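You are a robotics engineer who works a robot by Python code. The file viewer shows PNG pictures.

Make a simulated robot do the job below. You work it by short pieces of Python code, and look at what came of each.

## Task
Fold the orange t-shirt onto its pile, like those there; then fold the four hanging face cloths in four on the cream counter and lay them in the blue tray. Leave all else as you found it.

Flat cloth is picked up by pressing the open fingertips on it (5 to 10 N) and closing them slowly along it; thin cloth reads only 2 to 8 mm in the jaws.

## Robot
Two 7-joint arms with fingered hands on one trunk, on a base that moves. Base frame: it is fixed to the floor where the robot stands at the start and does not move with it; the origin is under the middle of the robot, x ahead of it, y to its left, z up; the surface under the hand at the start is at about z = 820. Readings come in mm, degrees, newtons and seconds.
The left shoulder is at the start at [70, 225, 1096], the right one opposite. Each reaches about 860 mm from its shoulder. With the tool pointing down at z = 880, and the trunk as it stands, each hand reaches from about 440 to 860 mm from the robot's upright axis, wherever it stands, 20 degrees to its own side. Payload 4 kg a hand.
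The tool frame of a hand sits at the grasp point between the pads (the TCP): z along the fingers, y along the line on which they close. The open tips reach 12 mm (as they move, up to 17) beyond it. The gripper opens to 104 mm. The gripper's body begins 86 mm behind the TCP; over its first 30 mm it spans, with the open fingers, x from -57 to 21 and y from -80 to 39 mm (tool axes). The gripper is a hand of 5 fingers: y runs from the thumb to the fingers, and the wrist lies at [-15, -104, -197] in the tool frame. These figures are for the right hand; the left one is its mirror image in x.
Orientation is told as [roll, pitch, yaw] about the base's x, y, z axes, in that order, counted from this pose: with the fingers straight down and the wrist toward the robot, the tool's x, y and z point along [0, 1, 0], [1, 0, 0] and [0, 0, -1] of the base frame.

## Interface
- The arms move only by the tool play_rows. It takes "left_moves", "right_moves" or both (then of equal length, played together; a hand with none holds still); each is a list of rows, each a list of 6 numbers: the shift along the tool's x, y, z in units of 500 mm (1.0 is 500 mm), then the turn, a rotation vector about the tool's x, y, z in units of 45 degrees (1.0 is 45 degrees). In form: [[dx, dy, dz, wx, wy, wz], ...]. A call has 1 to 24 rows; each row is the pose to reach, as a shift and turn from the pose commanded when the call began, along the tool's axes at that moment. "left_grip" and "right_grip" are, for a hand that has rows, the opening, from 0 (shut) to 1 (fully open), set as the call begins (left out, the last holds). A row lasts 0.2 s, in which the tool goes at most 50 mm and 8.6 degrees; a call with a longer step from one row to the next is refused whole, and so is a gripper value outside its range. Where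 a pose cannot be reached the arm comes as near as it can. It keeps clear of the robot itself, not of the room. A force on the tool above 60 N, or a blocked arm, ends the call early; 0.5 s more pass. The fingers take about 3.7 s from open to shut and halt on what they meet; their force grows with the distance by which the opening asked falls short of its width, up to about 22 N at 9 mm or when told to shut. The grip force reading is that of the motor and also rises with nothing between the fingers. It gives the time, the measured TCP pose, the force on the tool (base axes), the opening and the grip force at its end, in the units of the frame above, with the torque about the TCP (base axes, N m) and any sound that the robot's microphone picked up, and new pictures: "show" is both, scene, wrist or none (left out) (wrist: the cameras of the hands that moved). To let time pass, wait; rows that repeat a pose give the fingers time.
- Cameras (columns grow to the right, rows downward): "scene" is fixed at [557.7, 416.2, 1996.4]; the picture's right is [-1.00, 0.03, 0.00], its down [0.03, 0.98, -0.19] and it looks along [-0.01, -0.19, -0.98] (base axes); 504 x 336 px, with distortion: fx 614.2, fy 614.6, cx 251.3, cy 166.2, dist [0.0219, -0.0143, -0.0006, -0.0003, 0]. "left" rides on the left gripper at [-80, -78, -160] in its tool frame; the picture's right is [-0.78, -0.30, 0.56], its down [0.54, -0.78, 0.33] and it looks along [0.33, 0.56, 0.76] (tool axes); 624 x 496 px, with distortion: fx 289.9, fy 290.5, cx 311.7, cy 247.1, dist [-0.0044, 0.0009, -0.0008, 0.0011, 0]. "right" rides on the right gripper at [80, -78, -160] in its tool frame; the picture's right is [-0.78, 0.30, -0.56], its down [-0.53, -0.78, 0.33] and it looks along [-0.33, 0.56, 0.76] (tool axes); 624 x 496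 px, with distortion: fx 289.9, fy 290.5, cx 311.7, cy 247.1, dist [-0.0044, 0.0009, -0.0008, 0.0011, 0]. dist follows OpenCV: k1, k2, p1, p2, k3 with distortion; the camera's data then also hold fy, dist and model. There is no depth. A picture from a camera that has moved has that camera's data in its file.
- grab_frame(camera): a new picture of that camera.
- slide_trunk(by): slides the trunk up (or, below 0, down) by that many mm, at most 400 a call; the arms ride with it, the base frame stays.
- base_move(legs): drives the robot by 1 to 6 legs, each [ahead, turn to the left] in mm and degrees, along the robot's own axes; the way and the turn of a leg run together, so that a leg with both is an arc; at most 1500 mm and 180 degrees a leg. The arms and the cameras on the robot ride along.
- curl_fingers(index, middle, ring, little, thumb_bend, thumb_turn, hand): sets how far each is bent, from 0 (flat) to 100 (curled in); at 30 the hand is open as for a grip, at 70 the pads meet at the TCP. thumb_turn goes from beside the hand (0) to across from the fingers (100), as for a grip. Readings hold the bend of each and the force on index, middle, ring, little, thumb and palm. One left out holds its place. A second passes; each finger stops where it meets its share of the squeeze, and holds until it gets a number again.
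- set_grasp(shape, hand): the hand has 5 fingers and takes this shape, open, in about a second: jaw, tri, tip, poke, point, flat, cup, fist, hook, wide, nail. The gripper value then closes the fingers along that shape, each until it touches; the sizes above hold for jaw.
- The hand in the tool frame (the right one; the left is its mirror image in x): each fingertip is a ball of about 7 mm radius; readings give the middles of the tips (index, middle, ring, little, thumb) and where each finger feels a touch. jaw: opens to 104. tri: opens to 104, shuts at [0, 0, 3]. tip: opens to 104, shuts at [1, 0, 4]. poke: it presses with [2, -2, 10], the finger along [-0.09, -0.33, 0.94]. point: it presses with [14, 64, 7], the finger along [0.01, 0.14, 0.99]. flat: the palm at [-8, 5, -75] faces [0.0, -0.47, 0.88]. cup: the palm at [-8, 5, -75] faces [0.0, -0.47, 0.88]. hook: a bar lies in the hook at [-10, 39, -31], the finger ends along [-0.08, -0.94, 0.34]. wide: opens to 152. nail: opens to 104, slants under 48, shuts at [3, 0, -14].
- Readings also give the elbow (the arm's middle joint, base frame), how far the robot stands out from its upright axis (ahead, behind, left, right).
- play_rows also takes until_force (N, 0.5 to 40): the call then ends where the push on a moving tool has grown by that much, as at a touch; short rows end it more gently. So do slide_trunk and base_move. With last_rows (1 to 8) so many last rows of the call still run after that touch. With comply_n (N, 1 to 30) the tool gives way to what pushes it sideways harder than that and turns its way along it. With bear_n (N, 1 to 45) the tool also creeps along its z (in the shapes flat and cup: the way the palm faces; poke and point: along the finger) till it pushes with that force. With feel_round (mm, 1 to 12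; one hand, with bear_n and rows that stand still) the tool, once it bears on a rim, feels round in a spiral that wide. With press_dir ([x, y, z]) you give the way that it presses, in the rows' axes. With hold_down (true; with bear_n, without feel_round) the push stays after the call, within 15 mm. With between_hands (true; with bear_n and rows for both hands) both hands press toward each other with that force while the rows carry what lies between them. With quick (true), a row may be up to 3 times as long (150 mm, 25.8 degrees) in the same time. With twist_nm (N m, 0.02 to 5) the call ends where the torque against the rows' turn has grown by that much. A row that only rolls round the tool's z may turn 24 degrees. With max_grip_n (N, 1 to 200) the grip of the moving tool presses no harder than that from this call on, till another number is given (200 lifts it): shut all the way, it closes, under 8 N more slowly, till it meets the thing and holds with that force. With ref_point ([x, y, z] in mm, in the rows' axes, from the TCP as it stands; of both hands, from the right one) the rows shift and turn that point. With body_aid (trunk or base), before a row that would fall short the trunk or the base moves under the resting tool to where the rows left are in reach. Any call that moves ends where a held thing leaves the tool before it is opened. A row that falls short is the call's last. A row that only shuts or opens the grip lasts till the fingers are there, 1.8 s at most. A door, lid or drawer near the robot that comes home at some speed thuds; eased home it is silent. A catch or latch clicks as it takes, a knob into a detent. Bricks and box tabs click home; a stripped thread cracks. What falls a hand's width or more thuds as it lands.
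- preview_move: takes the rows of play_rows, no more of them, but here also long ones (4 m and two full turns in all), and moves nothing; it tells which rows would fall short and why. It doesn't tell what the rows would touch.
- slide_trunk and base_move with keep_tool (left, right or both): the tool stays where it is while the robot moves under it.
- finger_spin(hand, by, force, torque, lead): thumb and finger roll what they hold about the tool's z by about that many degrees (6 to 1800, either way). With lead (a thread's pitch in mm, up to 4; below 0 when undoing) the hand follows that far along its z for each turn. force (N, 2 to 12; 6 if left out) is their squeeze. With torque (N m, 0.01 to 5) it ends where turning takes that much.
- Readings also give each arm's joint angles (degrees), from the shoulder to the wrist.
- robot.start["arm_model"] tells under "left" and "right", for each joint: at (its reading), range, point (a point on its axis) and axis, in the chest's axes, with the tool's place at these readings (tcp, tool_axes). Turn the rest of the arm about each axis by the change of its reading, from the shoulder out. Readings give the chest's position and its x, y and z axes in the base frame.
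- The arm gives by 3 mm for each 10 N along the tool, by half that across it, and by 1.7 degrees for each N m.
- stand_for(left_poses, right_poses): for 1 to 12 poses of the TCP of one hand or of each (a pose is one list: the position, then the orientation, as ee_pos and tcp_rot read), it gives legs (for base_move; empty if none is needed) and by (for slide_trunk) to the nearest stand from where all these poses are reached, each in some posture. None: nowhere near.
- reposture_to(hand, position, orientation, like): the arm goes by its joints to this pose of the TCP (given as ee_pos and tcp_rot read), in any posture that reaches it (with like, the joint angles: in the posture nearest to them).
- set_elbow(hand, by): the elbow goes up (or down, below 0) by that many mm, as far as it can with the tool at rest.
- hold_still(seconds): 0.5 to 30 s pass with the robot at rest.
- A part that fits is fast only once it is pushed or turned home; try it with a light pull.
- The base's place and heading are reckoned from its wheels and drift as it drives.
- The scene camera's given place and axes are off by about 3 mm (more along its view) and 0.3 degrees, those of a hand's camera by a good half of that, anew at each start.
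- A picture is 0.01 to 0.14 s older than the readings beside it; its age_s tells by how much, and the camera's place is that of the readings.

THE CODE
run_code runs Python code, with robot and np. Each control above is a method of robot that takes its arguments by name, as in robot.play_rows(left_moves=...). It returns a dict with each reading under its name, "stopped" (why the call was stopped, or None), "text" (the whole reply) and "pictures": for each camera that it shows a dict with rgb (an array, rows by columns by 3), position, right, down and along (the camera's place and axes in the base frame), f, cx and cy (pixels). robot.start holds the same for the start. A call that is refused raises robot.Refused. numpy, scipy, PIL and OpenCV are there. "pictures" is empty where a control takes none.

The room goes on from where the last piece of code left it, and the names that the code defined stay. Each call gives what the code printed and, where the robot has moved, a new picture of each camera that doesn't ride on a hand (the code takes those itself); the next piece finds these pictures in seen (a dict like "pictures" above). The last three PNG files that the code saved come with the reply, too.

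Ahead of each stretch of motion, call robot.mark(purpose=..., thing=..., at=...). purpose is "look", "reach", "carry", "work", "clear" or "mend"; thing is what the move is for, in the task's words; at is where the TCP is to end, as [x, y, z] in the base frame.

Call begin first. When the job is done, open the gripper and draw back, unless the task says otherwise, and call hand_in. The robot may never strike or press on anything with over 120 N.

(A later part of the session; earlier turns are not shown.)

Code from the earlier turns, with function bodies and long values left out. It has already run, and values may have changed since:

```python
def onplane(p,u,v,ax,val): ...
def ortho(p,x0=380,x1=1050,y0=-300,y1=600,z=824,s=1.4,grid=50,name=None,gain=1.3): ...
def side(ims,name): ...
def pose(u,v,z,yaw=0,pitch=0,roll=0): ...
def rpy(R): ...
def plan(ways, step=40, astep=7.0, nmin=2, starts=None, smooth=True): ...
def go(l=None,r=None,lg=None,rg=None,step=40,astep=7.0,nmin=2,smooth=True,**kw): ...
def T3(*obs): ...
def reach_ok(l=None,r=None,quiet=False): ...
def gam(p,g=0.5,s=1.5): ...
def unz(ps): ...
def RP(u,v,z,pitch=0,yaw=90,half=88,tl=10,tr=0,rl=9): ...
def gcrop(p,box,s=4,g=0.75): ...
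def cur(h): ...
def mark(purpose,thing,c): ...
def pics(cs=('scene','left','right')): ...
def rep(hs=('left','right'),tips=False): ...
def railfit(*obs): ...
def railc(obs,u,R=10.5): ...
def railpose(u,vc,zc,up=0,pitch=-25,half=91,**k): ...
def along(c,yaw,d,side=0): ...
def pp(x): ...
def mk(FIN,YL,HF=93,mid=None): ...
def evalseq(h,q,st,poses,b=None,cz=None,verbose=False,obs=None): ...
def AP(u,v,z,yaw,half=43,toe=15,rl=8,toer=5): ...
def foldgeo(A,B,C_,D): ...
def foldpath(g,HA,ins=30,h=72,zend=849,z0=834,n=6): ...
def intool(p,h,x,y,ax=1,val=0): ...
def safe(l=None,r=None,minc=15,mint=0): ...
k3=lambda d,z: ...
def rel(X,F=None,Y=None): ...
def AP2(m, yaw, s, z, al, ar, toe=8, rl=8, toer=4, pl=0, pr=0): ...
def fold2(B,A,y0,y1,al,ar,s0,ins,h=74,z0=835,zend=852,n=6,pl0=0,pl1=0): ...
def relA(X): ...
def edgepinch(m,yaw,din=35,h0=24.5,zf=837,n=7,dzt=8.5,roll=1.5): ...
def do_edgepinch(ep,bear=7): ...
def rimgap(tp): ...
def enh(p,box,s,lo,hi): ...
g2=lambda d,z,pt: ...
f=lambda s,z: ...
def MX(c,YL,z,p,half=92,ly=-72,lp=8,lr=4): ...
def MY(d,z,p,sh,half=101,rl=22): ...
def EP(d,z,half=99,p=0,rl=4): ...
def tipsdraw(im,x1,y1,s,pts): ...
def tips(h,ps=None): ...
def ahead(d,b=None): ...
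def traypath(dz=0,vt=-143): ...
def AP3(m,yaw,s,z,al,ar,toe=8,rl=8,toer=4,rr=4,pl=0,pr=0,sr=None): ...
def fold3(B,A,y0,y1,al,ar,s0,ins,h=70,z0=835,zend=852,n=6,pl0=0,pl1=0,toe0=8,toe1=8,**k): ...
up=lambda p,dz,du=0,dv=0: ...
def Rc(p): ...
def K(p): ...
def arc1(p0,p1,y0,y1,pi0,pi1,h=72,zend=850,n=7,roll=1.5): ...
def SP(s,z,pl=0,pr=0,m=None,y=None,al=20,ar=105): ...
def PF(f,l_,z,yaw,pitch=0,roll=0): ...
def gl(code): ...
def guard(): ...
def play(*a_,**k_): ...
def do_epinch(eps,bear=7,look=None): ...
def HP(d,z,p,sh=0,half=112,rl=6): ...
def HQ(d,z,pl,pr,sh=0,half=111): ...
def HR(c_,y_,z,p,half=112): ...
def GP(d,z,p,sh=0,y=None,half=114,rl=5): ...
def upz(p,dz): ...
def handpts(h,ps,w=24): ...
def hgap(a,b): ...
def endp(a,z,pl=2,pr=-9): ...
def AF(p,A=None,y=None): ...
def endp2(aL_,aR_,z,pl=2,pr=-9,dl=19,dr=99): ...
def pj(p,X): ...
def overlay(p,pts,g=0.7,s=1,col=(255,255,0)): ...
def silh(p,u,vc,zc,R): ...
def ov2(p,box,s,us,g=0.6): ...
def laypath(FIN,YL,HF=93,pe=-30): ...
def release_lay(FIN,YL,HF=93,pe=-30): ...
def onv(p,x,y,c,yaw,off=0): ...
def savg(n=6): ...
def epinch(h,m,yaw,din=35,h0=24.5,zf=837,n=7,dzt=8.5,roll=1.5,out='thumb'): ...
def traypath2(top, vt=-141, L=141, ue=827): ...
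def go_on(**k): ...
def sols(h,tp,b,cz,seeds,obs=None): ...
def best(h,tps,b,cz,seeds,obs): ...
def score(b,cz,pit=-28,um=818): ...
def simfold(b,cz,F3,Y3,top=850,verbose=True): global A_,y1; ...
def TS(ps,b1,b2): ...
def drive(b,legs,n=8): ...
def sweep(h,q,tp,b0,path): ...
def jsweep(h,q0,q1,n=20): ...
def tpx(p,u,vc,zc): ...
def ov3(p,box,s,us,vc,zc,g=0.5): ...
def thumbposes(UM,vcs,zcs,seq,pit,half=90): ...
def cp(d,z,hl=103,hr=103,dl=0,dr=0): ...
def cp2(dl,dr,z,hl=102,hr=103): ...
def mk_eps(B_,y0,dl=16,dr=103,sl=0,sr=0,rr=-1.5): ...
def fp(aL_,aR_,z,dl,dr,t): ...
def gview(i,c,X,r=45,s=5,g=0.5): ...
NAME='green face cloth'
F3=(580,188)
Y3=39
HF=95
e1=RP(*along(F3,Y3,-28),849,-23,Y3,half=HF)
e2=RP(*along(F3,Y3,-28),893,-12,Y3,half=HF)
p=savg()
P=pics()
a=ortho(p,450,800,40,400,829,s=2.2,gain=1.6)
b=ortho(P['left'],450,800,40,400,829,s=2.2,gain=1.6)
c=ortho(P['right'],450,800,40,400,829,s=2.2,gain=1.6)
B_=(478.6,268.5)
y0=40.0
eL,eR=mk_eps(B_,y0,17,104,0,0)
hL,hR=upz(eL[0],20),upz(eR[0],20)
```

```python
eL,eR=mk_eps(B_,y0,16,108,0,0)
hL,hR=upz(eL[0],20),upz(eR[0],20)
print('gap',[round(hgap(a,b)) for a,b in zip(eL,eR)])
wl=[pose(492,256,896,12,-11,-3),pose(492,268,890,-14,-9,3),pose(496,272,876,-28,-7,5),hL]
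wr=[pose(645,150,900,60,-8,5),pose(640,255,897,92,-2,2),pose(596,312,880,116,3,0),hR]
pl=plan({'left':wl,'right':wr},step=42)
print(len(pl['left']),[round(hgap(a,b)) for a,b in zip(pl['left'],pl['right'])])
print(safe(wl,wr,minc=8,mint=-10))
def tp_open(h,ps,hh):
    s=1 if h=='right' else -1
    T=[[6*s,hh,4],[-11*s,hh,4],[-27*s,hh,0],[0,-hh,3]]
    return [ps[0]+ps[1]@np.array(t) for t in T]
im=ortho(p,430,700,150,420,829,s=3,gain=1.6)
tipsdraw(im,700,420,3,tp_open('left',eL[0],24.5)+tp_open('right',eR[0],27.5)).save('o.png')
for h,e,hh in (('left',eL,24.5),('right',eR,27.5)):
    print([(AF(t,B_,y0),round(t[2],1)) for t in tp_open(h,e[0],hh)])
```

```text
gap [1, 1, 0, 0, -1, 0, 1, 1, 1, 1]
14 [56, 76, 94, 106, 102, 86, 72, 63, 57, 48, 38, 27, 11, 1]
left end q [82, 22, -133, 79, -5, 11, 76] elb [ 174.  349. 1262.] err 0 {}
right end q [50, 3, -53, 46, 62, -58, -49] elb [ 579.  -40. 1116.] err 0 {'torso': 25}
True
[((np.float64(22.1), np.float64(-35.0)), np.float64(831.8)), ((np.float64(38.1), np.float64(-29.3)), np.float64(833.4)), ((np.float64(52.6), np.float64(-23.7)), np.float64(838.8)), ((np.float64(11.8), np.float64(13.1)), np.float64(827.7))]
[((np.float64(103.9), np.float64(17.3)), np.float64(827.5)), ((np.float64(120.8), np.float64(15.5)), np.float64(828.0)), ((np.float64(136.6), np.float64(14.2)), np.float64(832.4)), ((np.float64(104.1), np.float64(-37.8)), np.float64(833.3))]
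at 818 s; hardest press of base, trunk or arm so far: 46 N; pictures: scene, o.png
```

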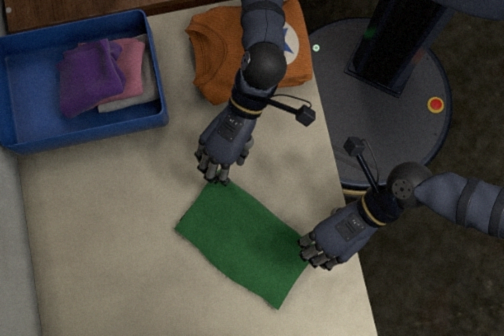

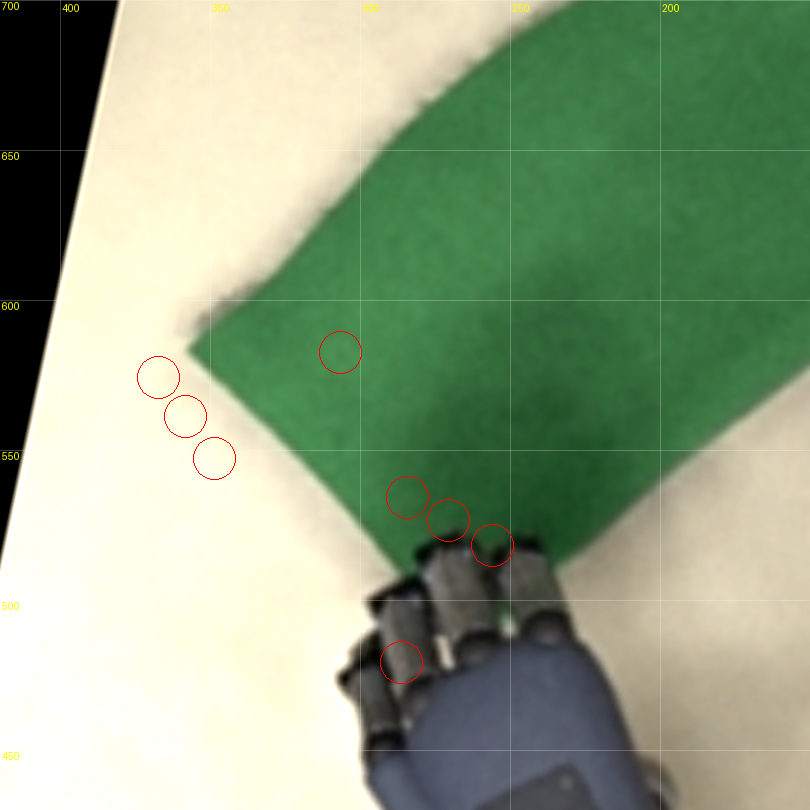

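```python
mark('reach',NAME,eR[0])
go(wl,wr,lg=0.33,rg=0.39,step=42)
rep(tips=True)
P=pics();p=savg()
b=ortho(P['left'],440,640,220,400,829,s=4,gain=1.6,grid=20);c=ortho(P['right'],440,640,220,400,829,s=4,gain=1.6,grid=20)
pts=tp_open('left',eL[0],24.5)+tp_open('right',eR[0],27.5)
side([tipsdraw(b,640,400,4,pts),tipsdraw(c,640,400,4,pts)],'o2.png')
side([gam(P['left'],0.7,1.3),gam(P['right'],0.7,1.3)],'w.png')
```

```text
t 821.2 stopped: None base [ 195.8 -153.2   50.9] chest z 1320.5 []
  left [499.8 273.2 853.2] rpy [  5.2  -6.5 -31. ] F [ 1.1  2.3 -0.4] w 34.0 ff [0.0, 0.1, 0.0, 0.1, 0.1, 0.1] elb [ 177.3  350.7 1264. ] q [82, 21, -133, 79, -2, 11, 74]
    tips [[518.0, 256.4, 851.5], [526.7, 270.0, 853.1], [535.6, 283.7, 858.2], [542.3, 295.4, 871.7], [479.3, 286.3, 847.6]]
  right [565.3 329.9 852.9] rpy [ -1.2   4.8 124.1] F [1.  1.7 0.8] w 39.8 ff [0.0, 0.0, 0.0, 0.0, 0.1, 0.0] elb [ 577.8  -39.6 1112. ] q [49, 3, -51, 47, 60, -59, -49]
    tips [[545.7, 349.1, 846.8], [559.7, 358.7, 847.0], [572.8, 369.5, 850.7], [582.0, 378.3, 863.2], [581.0, 306.6, 852.6]]
at 821 s; hardest press of base, trunk or arm so far: 46 N; pictures: scene, o2.png, w.png
```

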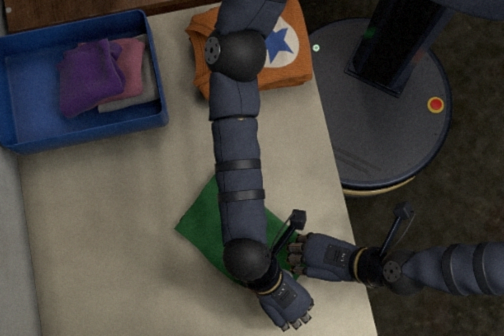

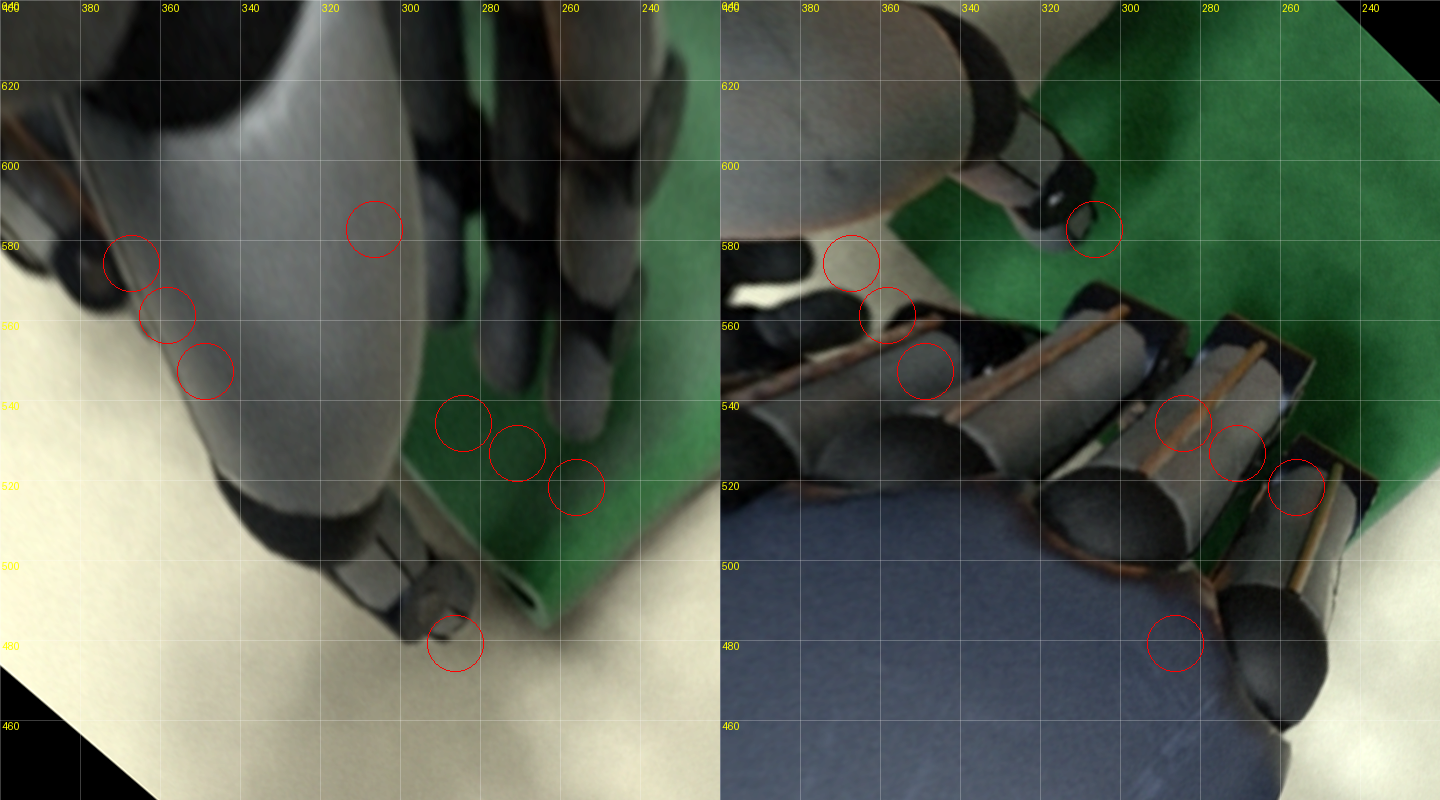

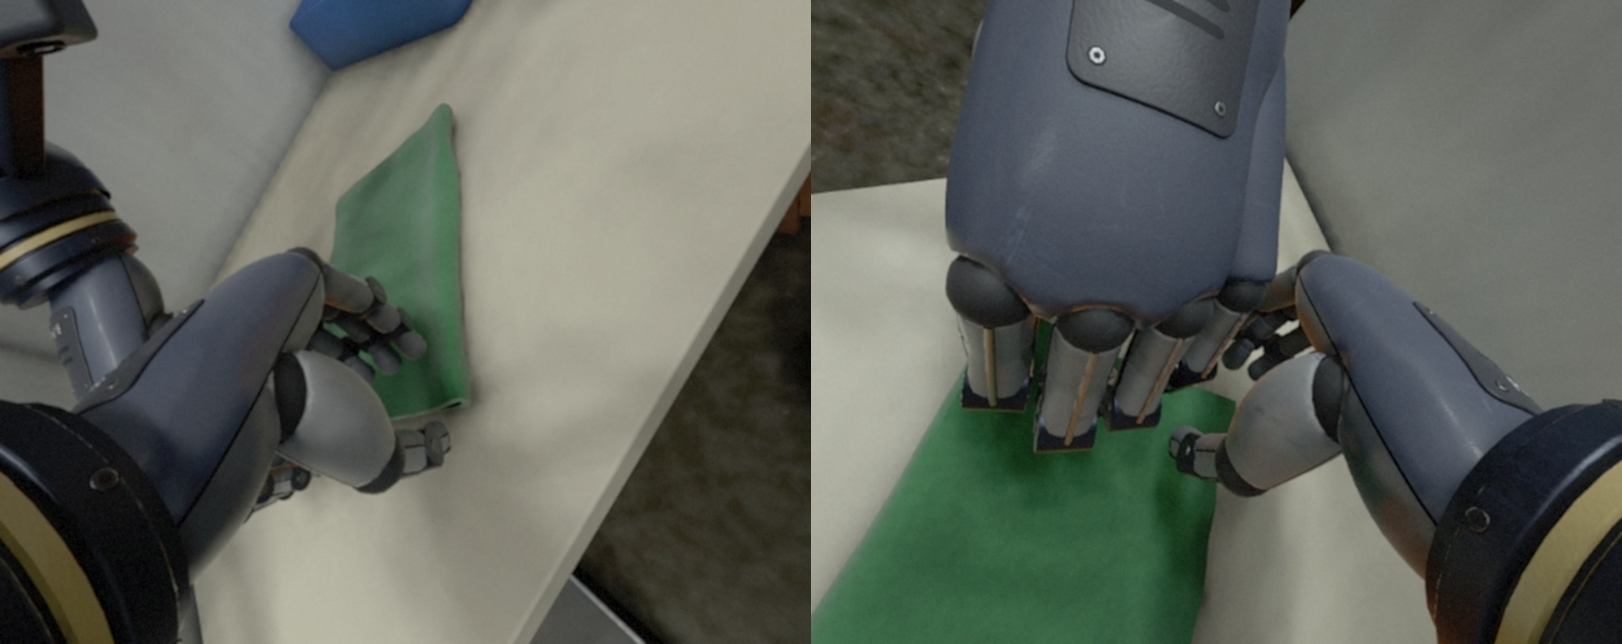

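```python
eL,eR=mk_eps(B_,y0,17,108,-5.5,-2.5)
print([round(hgap(a,b)) for a,b in zip(eL,eR)])
do_epinch({'left':eL,'right':eR})
P=pics()
side([gam(P['left'],0.7,1.3),gam(P['right'],0.7,1.3)],'w.png')
print(AF(cur('left')[0]),AF(cur('right')[0]))
```

```text
[0, -1, -1, -2, -2, -2, -1, -1, -1, -1]
t 823.2 stopped: None base [ 195.8 -153.2   50.9] chest z 1320.6 []
  left [504.2 270.  835.4] rpy [  5.6  -6.5 -30.8] F [-2.5  3.   6.5] w 34.0 ff [0.1, 0.0, 0.0, 0.1, 4.4, 0.1] elb [ 181.3  345.7 1246. ] q [79, 20, -132, 76, -2, 10, 73]
    tips [[522.5, 253.2, 833.6], [531.4, 267.7, 835.3], [540.0, 280.6, 840.6], [546.5, 292.2, 854.2], [483.7, 283.0, 829.8]]
  right [569.3 327.  833.8] rpy [ -1.6   5.  124. ] F [-0.1  1.   6.1] w 40.8 ff [2.9, 0.1, 0.1, 0.0, 0.0, 0.0] elb [ 571.4  -36.2 1110. ] q [48, 2, -50, 43, 61, -57, -52]
    tips [[549.7, 346.2, 827.6], [563.7, 355.8, 827.8], [576.8, 366.6, 831.7], [586.0, 375.3, 844.3], [584.9, 303.6, 833.6]]
t 825.5 stopped: None base [ 195.8 -153.1   50.9] chest z 1320.5 []
  left [517.3 261.6 836.6] rpy [  5.7 -19.4 -31.5] F [-1.2  0.9  4.6] w 0.0 ff [0.1, 0.1, 0.0, 0.0, 0.1, 0.0] elb [ 136.6  338.4 1186. ] q [65, 26, -114, 71, -4, 19, 60]
    tips [[523.3, 256.1, 835.5], [527.8, 266.9, 834.6], [531.2, 285.5, 839.8], [535.2, 298.0, 852.7], [510.4, 270.2, 831.3]]
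  right [577.7 313.1 833.3] rpy [ -1.5  15.4 124. ] F [-0.4  2.3  6.1] w 0.0 ff [2.3, 0.0, 0.0, 0.0, 0.0, 0.1] elb [ 567.9  -20.  1124. ] q [52, 0, -55, 40, 55, -62, -46]
    tips [[571.1, 312.4, 825.3], [585.3, 321.0, 828.9], [600.8, 328.4, 832.4], [609.9, 341.3, 845.0], [585.1, 300.3, 833.7]]
(np.float64(26.4), np.float64(219.0)) (np.float64(105.8), np.float64(218.2))
at 826 s; hardest press of base, trunk or arm so far: 46 N; pictures: scene, w.png
```

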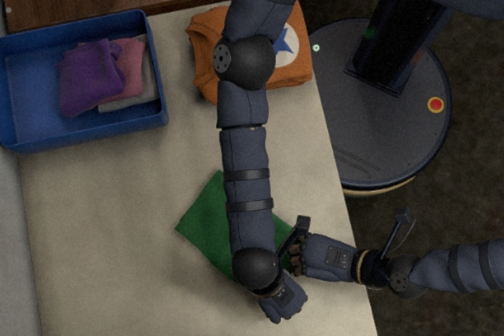

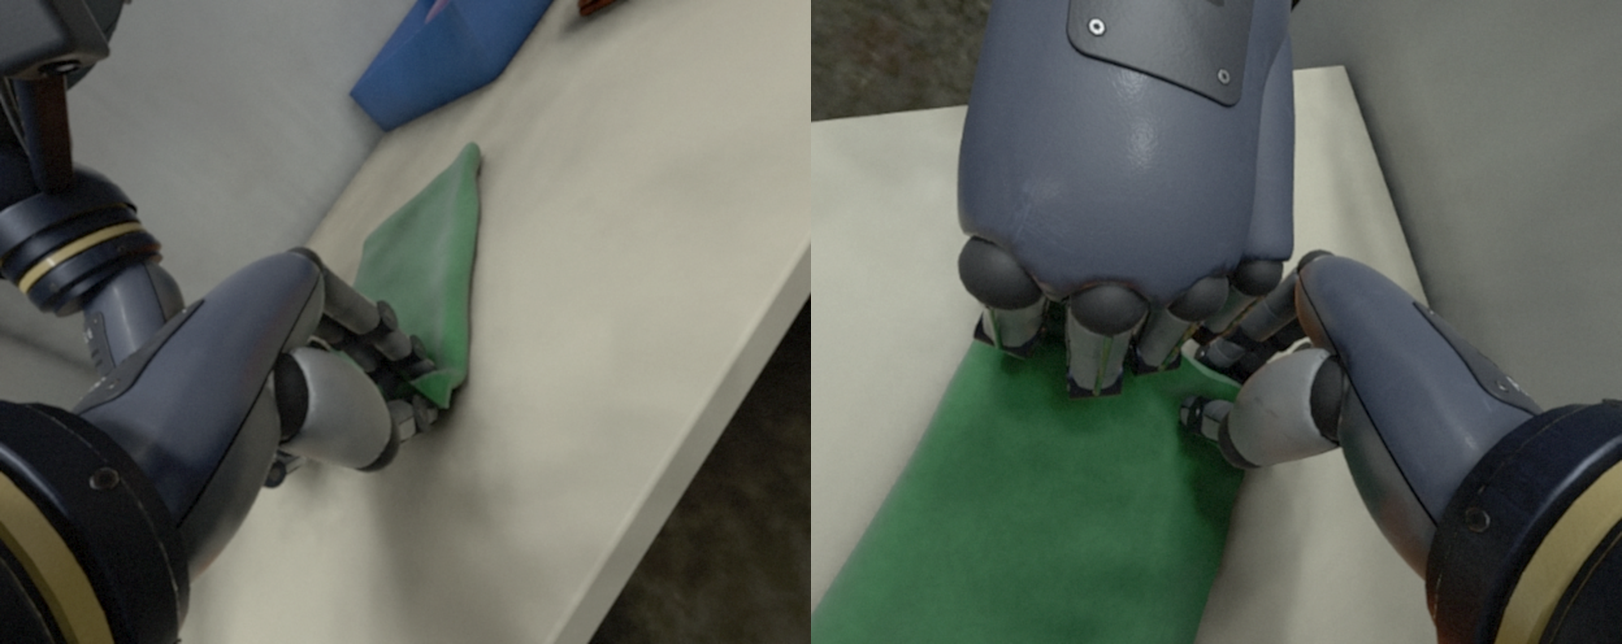

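```python
l1=fp(203,202,864,26,106,0.05)
print(l1[0][0],rpy(l1[0][1]),l1[1][0],rpy(l1[1][1]),hgap(*l1))
mark('work',NAME,fp(39,43,852,25,104,1)[1])
go(l1[0],l1[1],step=14)
rep(tips=True)
P=pics()
side([gam(P['left'],0.7,1.3),gam(P['right'],0.7,1.3)],'w.png')
side([gcrop(P['left'],(230,210,420,380),4,0.6),gcrop(P['right'],(200,210,390,380),4,0.6)],'z.png')
```

```text
[527.4 249.3 864. ] [  5.5 -16.1 -30.8] [588.5 301.  864. ] [  0.   11.9 124. ] -1.1306379637998134
t 827.2 stopped: None base [ 195.8 -153.2   50.9] chest z 1320.5 []
  left [527.4 250.1 861.7] rpy [  5.4 -16.  -30.3] F [0.8 3.5 0.1] w 0.0 ff [0.1, 0.0, 0.0, 0.0, 0.0, 0.0] elb [ 154.1  347.8 1222. ] q [73, 24, -121, 78, -3, 12, 67]
    tips [[529.5, 241.1, 857.1], [535.2, 253.1, 857.4], [541.1, 274.3, 864.8], [545.5, 286.5, 877.7], [518.3, 255.1, 855.5]]
  right [589.7 299.3 860.9] rpy [  0.   12.1 124.4] F [-1.1  0.6 -0.7] w 0.0 ff [0.1, 0.0, 0.0, 0.0, 0.1, 0.0] elb [ 593.4  -47.4 1117. ] q [50, 6, -52, 51, 58, -67, -44]
    tips [[581.6, 298.0, 855.0], [597.1, 307.3, 856.4], [612.8, 314.6, 859.2], [622.5, 327.1, 871.8], [595.9, 288.5, 860.8]]
at 827 s; hardest press of base, trunk or arm so far: 46 N; pictures: scene, w.png, z.png
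```

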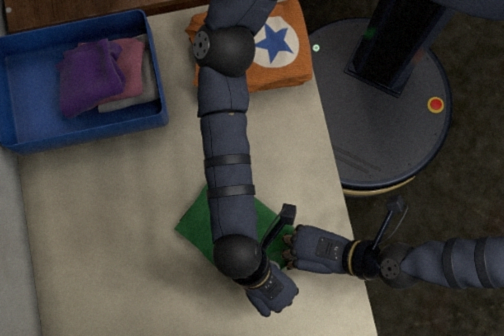

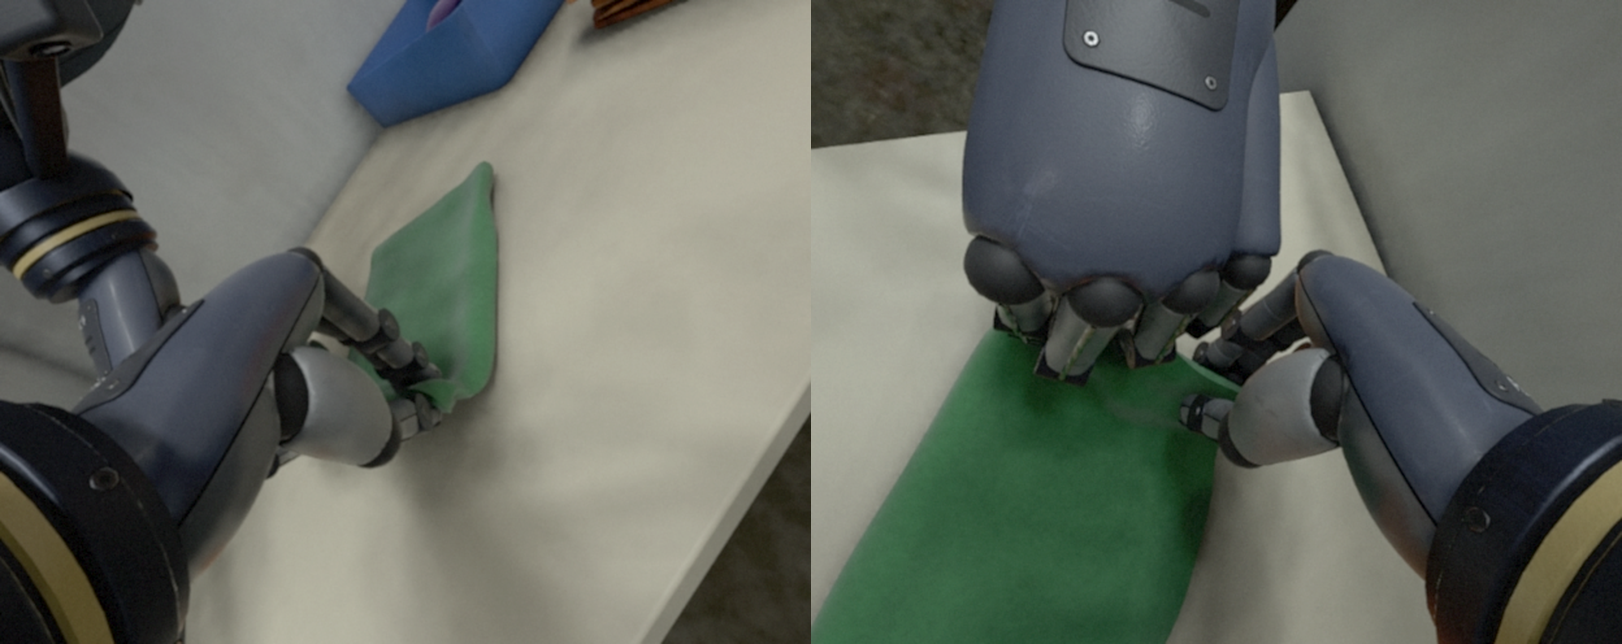

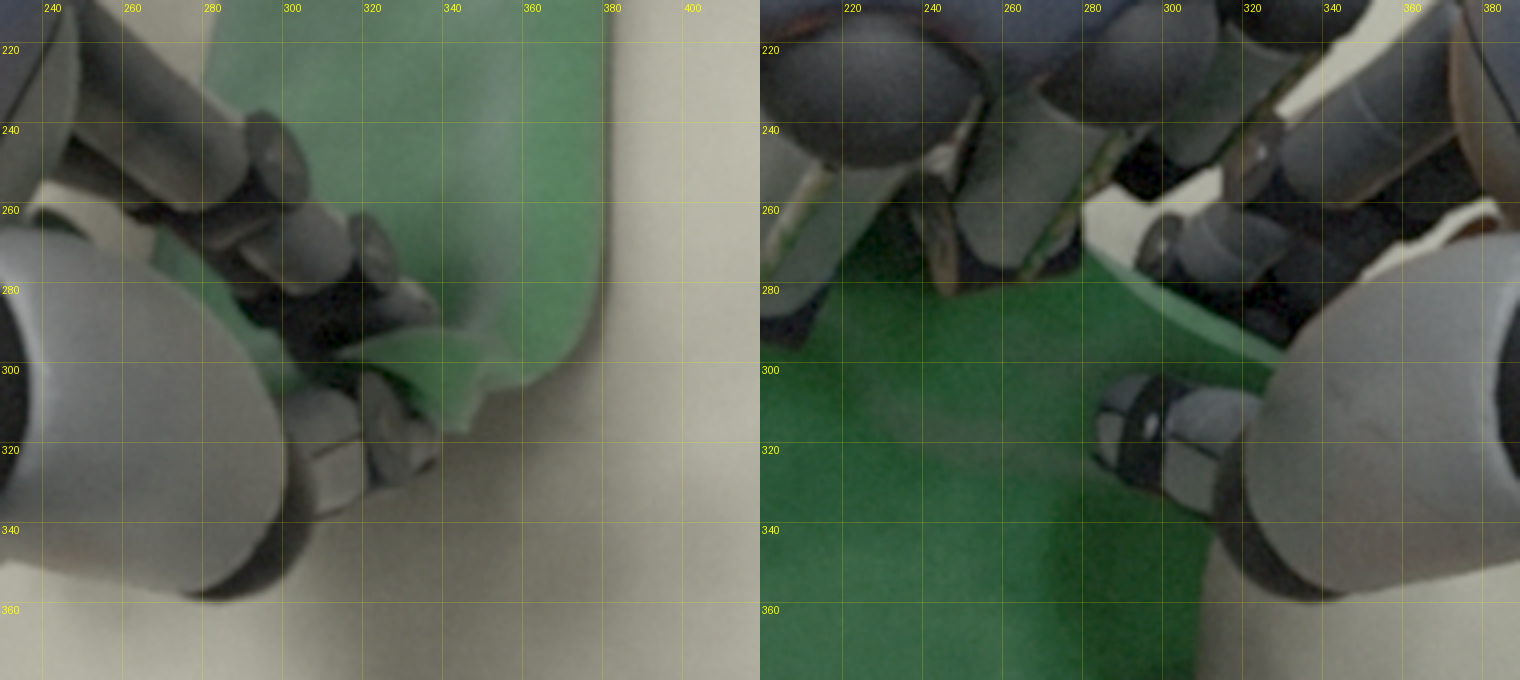

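```python
b=ortho(P['left'],440,640,200,400,824,s=3,gain=1.8,grid=20);c=ortho(P['right'],440,640,200,400,824,s=3,gain=1.8,grid=20);p=savg();a=ortho(p,440,640,200,400,824,s=3,gain=1.6,grid=20)
pts=[(483,263),(524,299),(557,329),(584,357)]
side([tipsdraw(x,640,400,3,pts) for x in (a,b,c)],'o2.png')
```

```text
at 827 s; hardest press of base, trunk or arm so far: 46 N; pictures: o2.png
```

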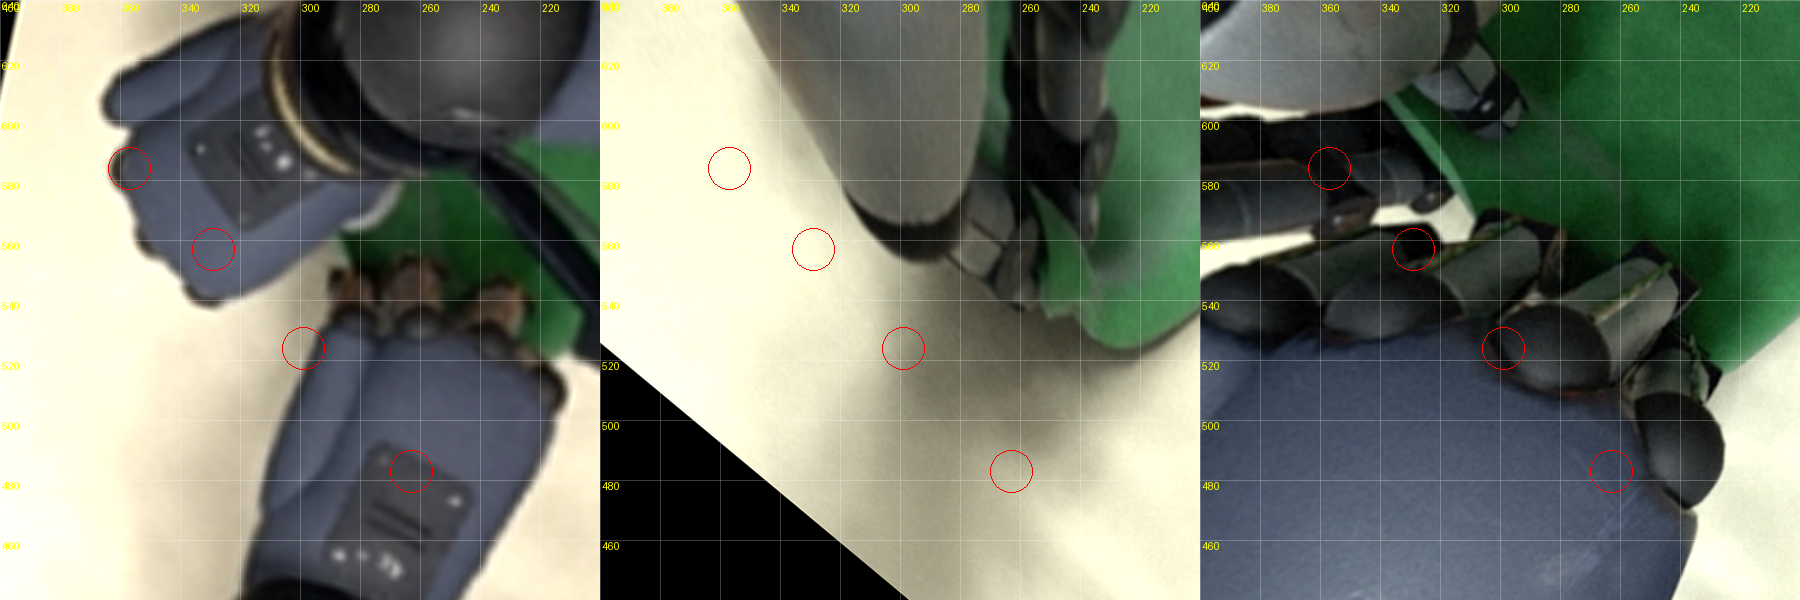

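```python
arc=[fp(172,166,886,26,105,.25),fp(128,124,898,26,105,.5),fp(90,88,892,25.5,104.5,.75),fp(66,66,873,25,104,.92)]
print([round(hgap(*x)) for x in arc])
ok=safe(*unz(arc),minc=8,mint=-10);print(ok)
if ok:
    go(*unz(arc),step=26)
    rep()
    P=pics();p=savg()
    side([gam(P['left'],0.7,1.3),gam(P['right'],0.7,1.3)],'w.png')
    ortho(p,480,800,30,350,832,s=2.6,gain=1.6,name='o.png')
```

```text
[-2, -4, -6, -8]
left end q [87, -8, -138, 72, 96, -7, 3] elb [ 315.  258. 1291.] err 0 {'torso': 25}
right end q [36, 27, -37, 68, 80, -64, -66] elb [ 642. -184. 1087.] err 0 {}
True
t 829.4 stopped: None base [ 195.8 -153.1   50.9] chest z 1320.5 []
  left [616.  145.3 872.8] rpy [  5.5   0.5 -28.6] F [2.6 3.6 0.8] w 0.0 ff [0.0, 0.0, 0.1, 0.1, 0.0, 0.0] elb [ 334.3  238.1 1313. ] q [92, -14, -148, 72, 17, 1, 90]
  right [675.9 197.  872.7] rpy [  0.   -7.4 124.7] F [-3.   0.1 -0.7] w 0.0 ff [0.0, 0.0, 0.0, 0.1, 0.0, 0.0] elb [ 641.1 -185.4 1084. ] q [34, 28, -36, 69, 80, -64, -66]
at 830 s; hardest press of base, trunk or arm so far: 46 N; pictures: scene, w.png, o.png
```

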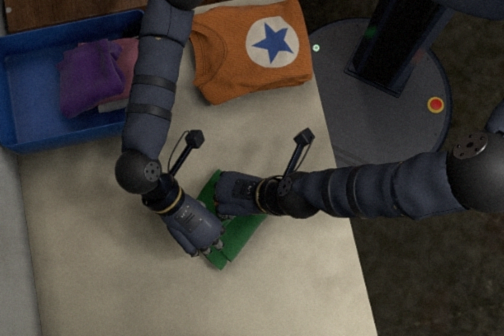

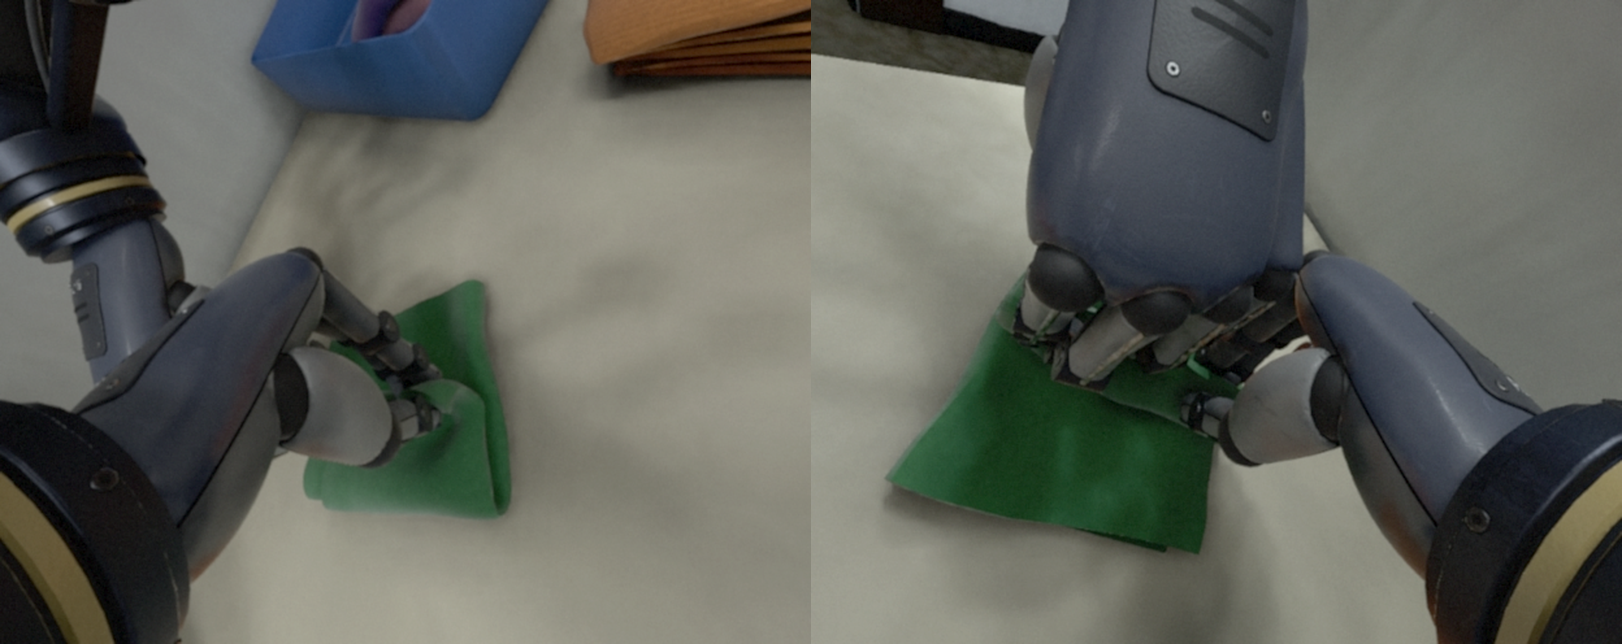

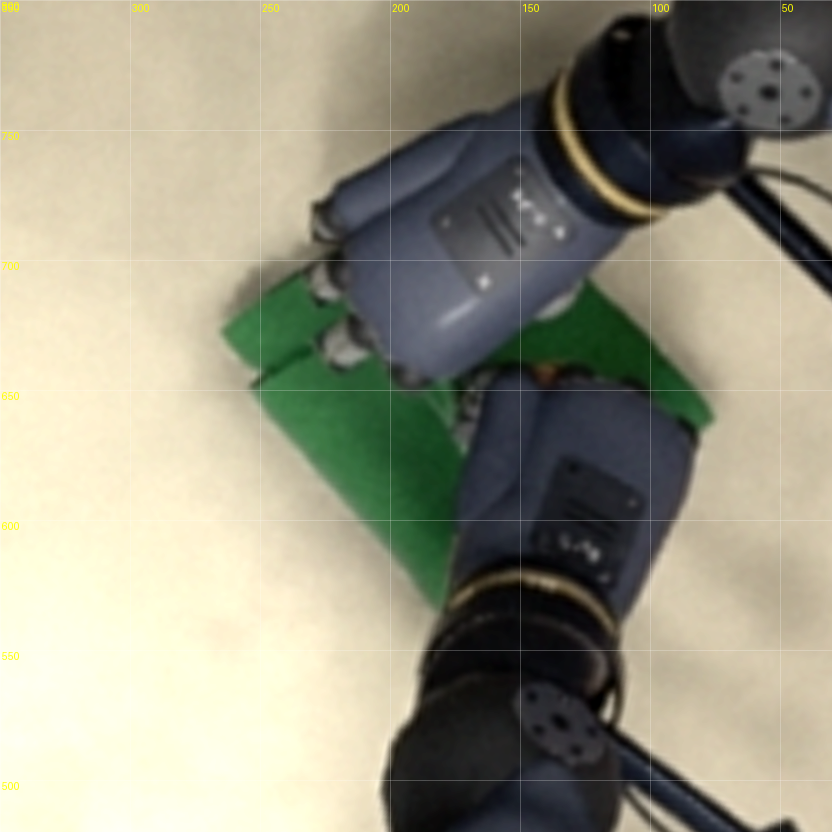

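```python
arc2=[fp(47,49,860,25,104.5,1),fp(31,34,851,25,105,1)]
rest=[fp(26,29,850,25,105,1),fp(8,12,850,25,105,1),fp(2,6,863,24,106,1),fp(8,8,893,22,108,1)]
print([round(hgap(*x)) for x in arc2+rest])
ok=reach_ok(*unz(arc2+rest));print(ok)
if ok:
    go(*unz(arc2),step=16)
    rep(tips=True)
    P=pics();p=savg()
    side([gam(P['left'],0.7,1.3),gam(P['right'],0.7,1.3)],'w.png')
    ortho(p,480,800,30,350,832,s=2.6,gain=1.6,name='o.png')
```

```text
[-9, -8, -8, -9, -7, -2]
True
t 830.8 stopped: None base [ 195.8 -153.1   50.9] chest z 1320.2 []
  left [640.1 118.9 852.7] rpy [  5.8   1.8 -27.7] F [2.  3.1 0.1] w 0.0 ff [0.1, 0.1, 0.0, 0.0, 0.0, 0.0] elb [ 347.9  212.5 1283. ] q [86, -18, -146, 63, -58, 5, 166]
    tips [[638.9, 111.7, 848.7], [646.6, 124.2, 849.1], [652.2, 144.4, 855.3], [660.9, 153.6, 869.1], [629.1, 125.7, 849.0]]
  right [698.6 172.7 851.9] rpy [  0.   -8.9 125.3] F [-3.   2.4  0.5] w 0.0 ff [0.0, 0.0, 0.1, 0.0, 0.1, 0.0] elb [ 640.6 -196.5 1082. ] q [33, 29, -33, 64, 84, -65, -74]
    tips [[688.9, 174.7, 848.1], [703.6, 183.4, 847.5], [721.1, 188.9, 850.2], [733.4, 197.7, 863.7], [704.0, 163.5, 846.2]]
at 831 s; hardest press of base, trunk or arm so far: 46 N; pictures: scene, w.png, o.png
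```

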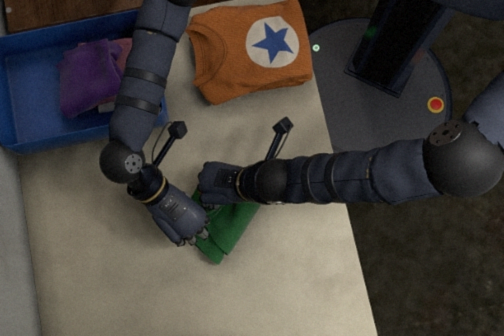

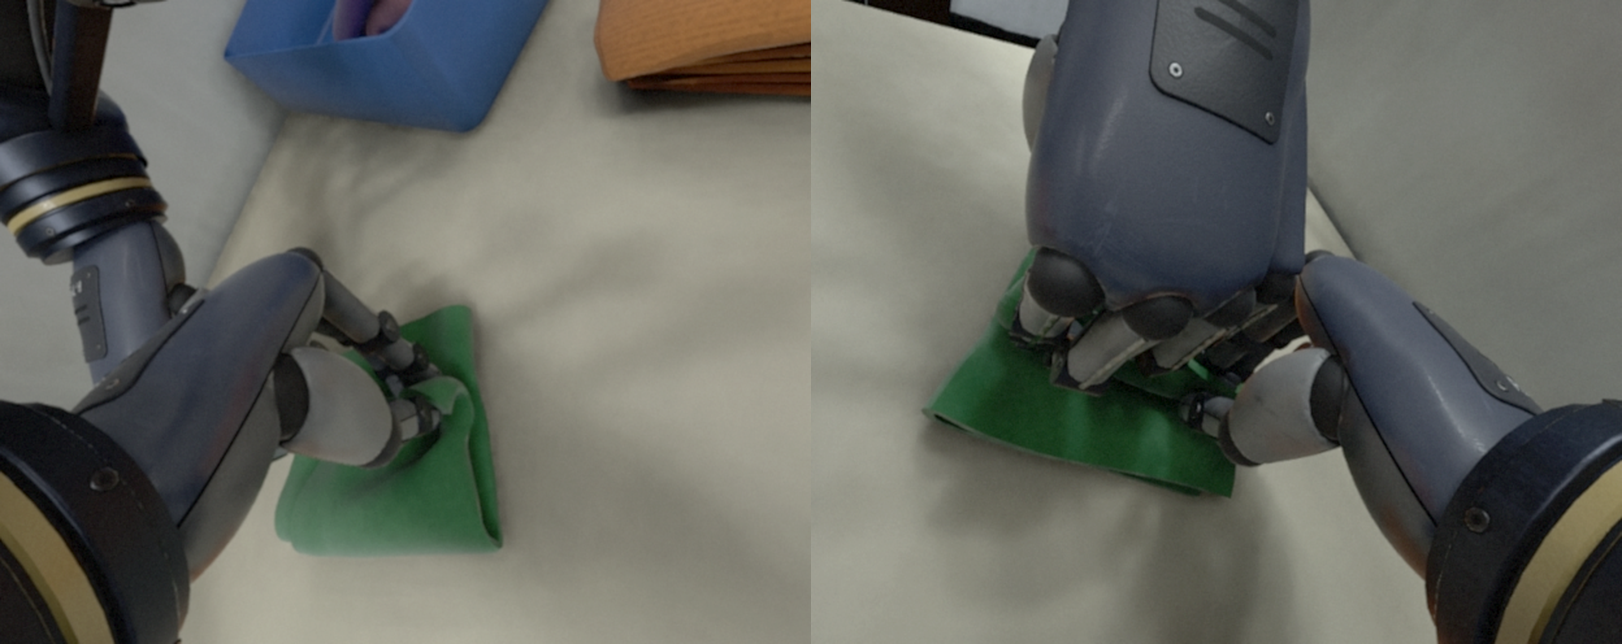

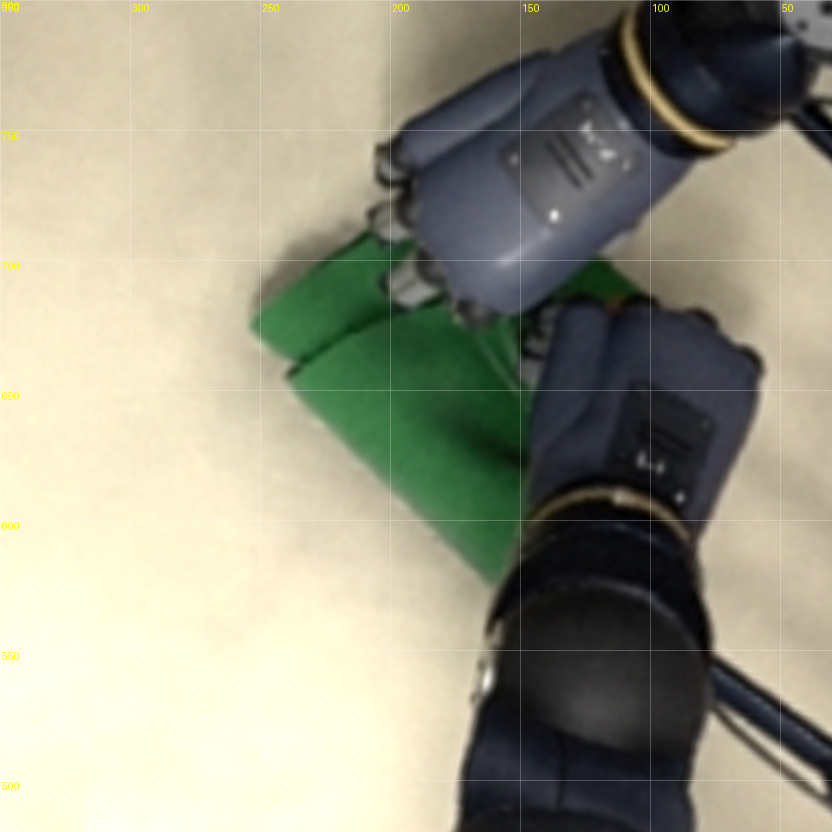

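```python
pl_,pr_=P['left'],P['right']
for nm,pp,x,y,z in (('near-right L',pl_,470/1.3,308/1.3,832),('near-right R',pr_,(924-811)/1.3,410/1.3,832),('far-right top',pr_,(1231-811)/1.3,497/1.3,826),('spine near',pl_,501/1.3,547/1.3,832),('spine far',pl_,277/1.3,528/1.3,835)):
    q=onplane(pp,x,y,2,z);print(nm,q,AF(q))
print(T3((pl_,470/1.3,308/1.3),(pr_,(924-811)/1.3,410/1.3)))
side([gcrop(pl_,(200,210,410,440),4,0.6),gcrop(pr_,(70,180,350,410),4,0.55)],'z.png')
```

```text
near-right L [649.4  67.8 832. ] (np.float64(-1.0), np.float64(-14.0))
near-right R [648.9  69.  832. ] (np.float64(-0.6), np.float64(-12.7))
far-right top [752.8 171.5 826. ] (np.float64(145.0), np.float64(-3.6))
spine near [572.  152.2 832. ] (np.float64(-4.0), np.float64(100.5))
spine far [694.  262.1 835. ] (np.float64(160.1), np.float64(103.4))
(array([649. ,  68.3, 832.8]), [0.6, 0.6])
at 831 s; hardest press of base, trunk or arm so far: 46 N; pictures: z.png
```

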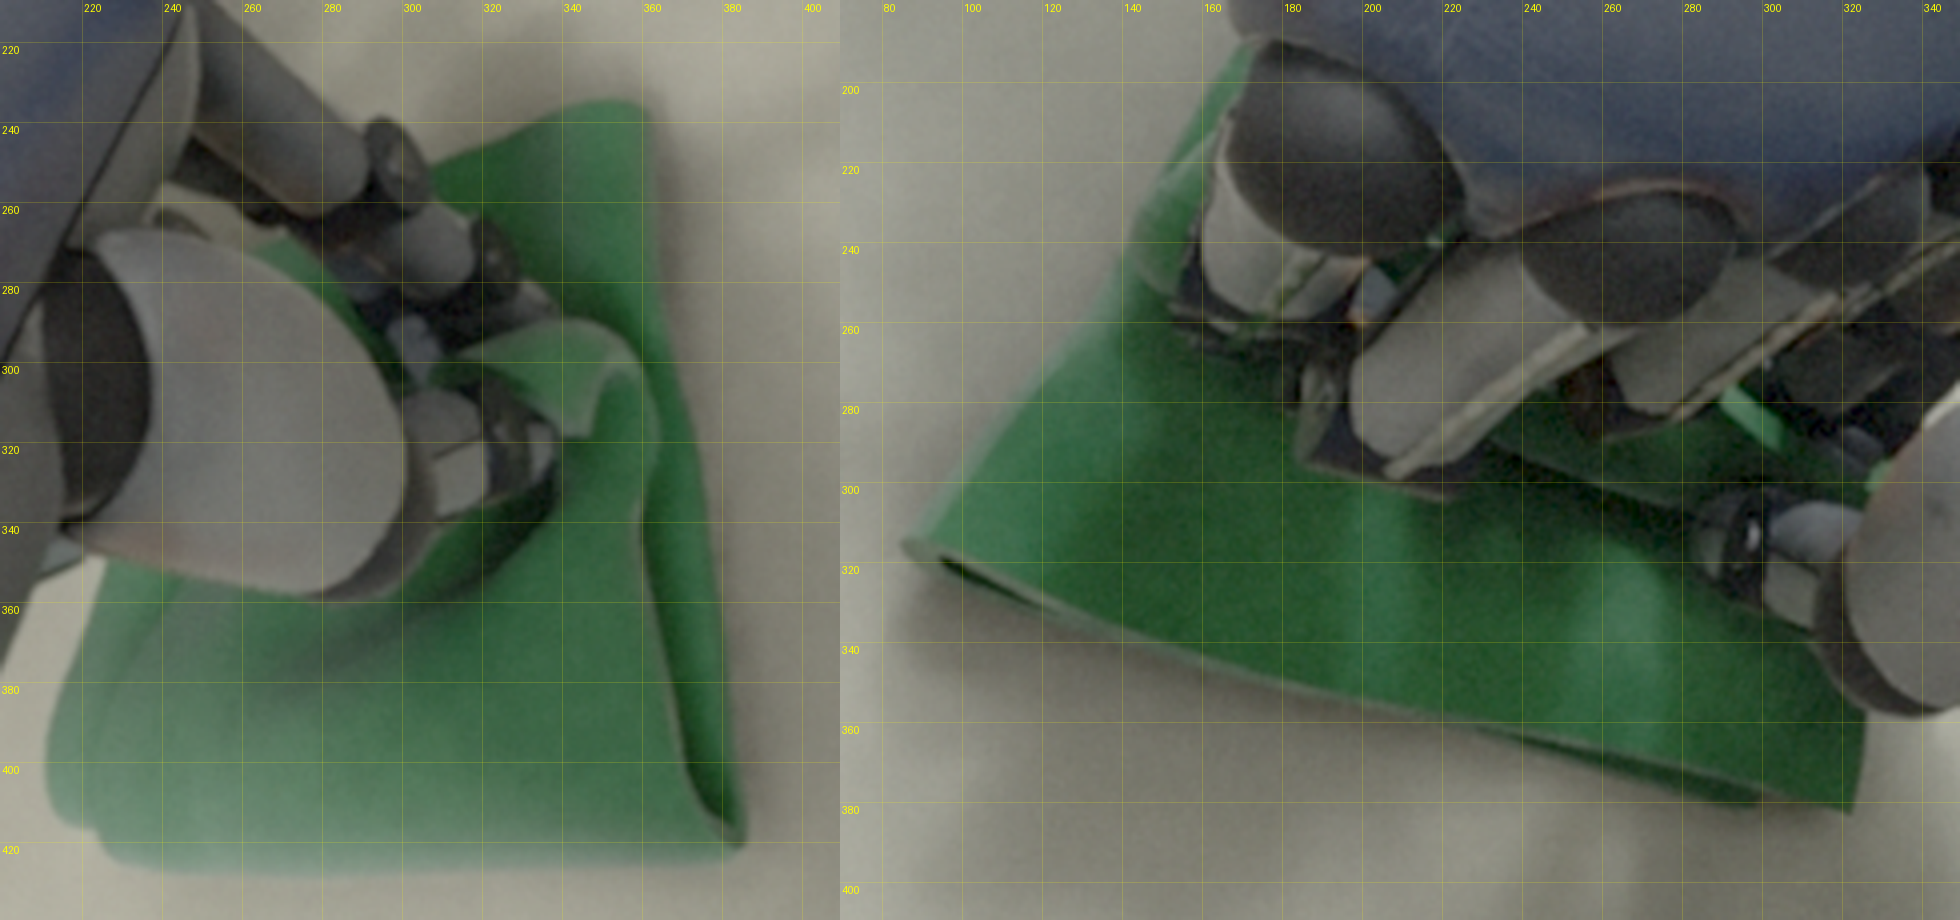

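```python
rest=[fp(28,31,851,25,105,1),fp(6,12,851,25,105,1),fp(0,6,864,24,107,1),fp(6,8,893,21,110,1)]
ok=reach_ok(*unz(rest));print(ok)
if ok:
    mark('clear',NAME,rest[-1][1])
    go(*rest[0],lg=0.27,rg=0.27,nmin=5)
    rep()
    l_,r_=unz(rest[1:])
    go_on(l=l_,r=r_,step=16)
    rep()
    P=pics();p=savg()
    side([gam(P['left'],0.7,1.3),gam(P['right'],0.7,1.3)],'w.png')
    ortho(p,480,800,30,350,832,s=2.6,gain=1.6,name='o.png')
```

```text
True
t 832.3 stopped: None base [ 195.8 -153.2   50.9] chest z 1320.6 []
  left [640.8 115.8 849.4] rpy [  5.2   2.3 -28.2] F [ 1.5  1.4 -2.1] w 26.9 ff [0.0, 0.0, 0.0, 0.1, 0.0, 0.1] elb [ 342.2  218.9 1270. ] q [84, -17, -142, 62, -66, 8, 169]
  right [700.2 171.9 850.6] rpy [ -0.   -8.8 124.7] F [-0.   1.4 -0.4] w 29.2 ff [0.1, 0.0, 0.0, 0.0, 0.0, 0.0] elb [ 640.3 -197.5 1082. ] q [33, 29, -33, 64, 84, -65, -74]
STOP stopped in row 5 (right hand): the held thing left the tool; the commanded pose is now the measured one
t 835.0 stopped: None base [ 195.8 -153.2   50.9] chest z 1320.7 []
  left [653.   97.6 893.6] rpy [  5.3   1.7 -28.2] F [ 0.6  0.9 -0.8] w 28.9 ff [0.1, 0.0, 0.0, 0.1, 0.1, 0.1] elb [ 355.4  204.6 1315. ] q [92, -20, -144, 67, -62, 7, 174]
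  right [719.  157.1 893.2] rpy [  0.   -8.8 124.8] F [-0.3  1.2 -1.7] w 29.9 ff [0.0, 0.1, 0.0, 0.1, 0.1, 0.0] elb [ 656.  -214.4 1095. ] q [33, 33, -31, 70, 85, -69, -70]
at 835 s; hardest press of base, trunk or arm so far: 46 N; pictures: scene, w.png, o.png
```

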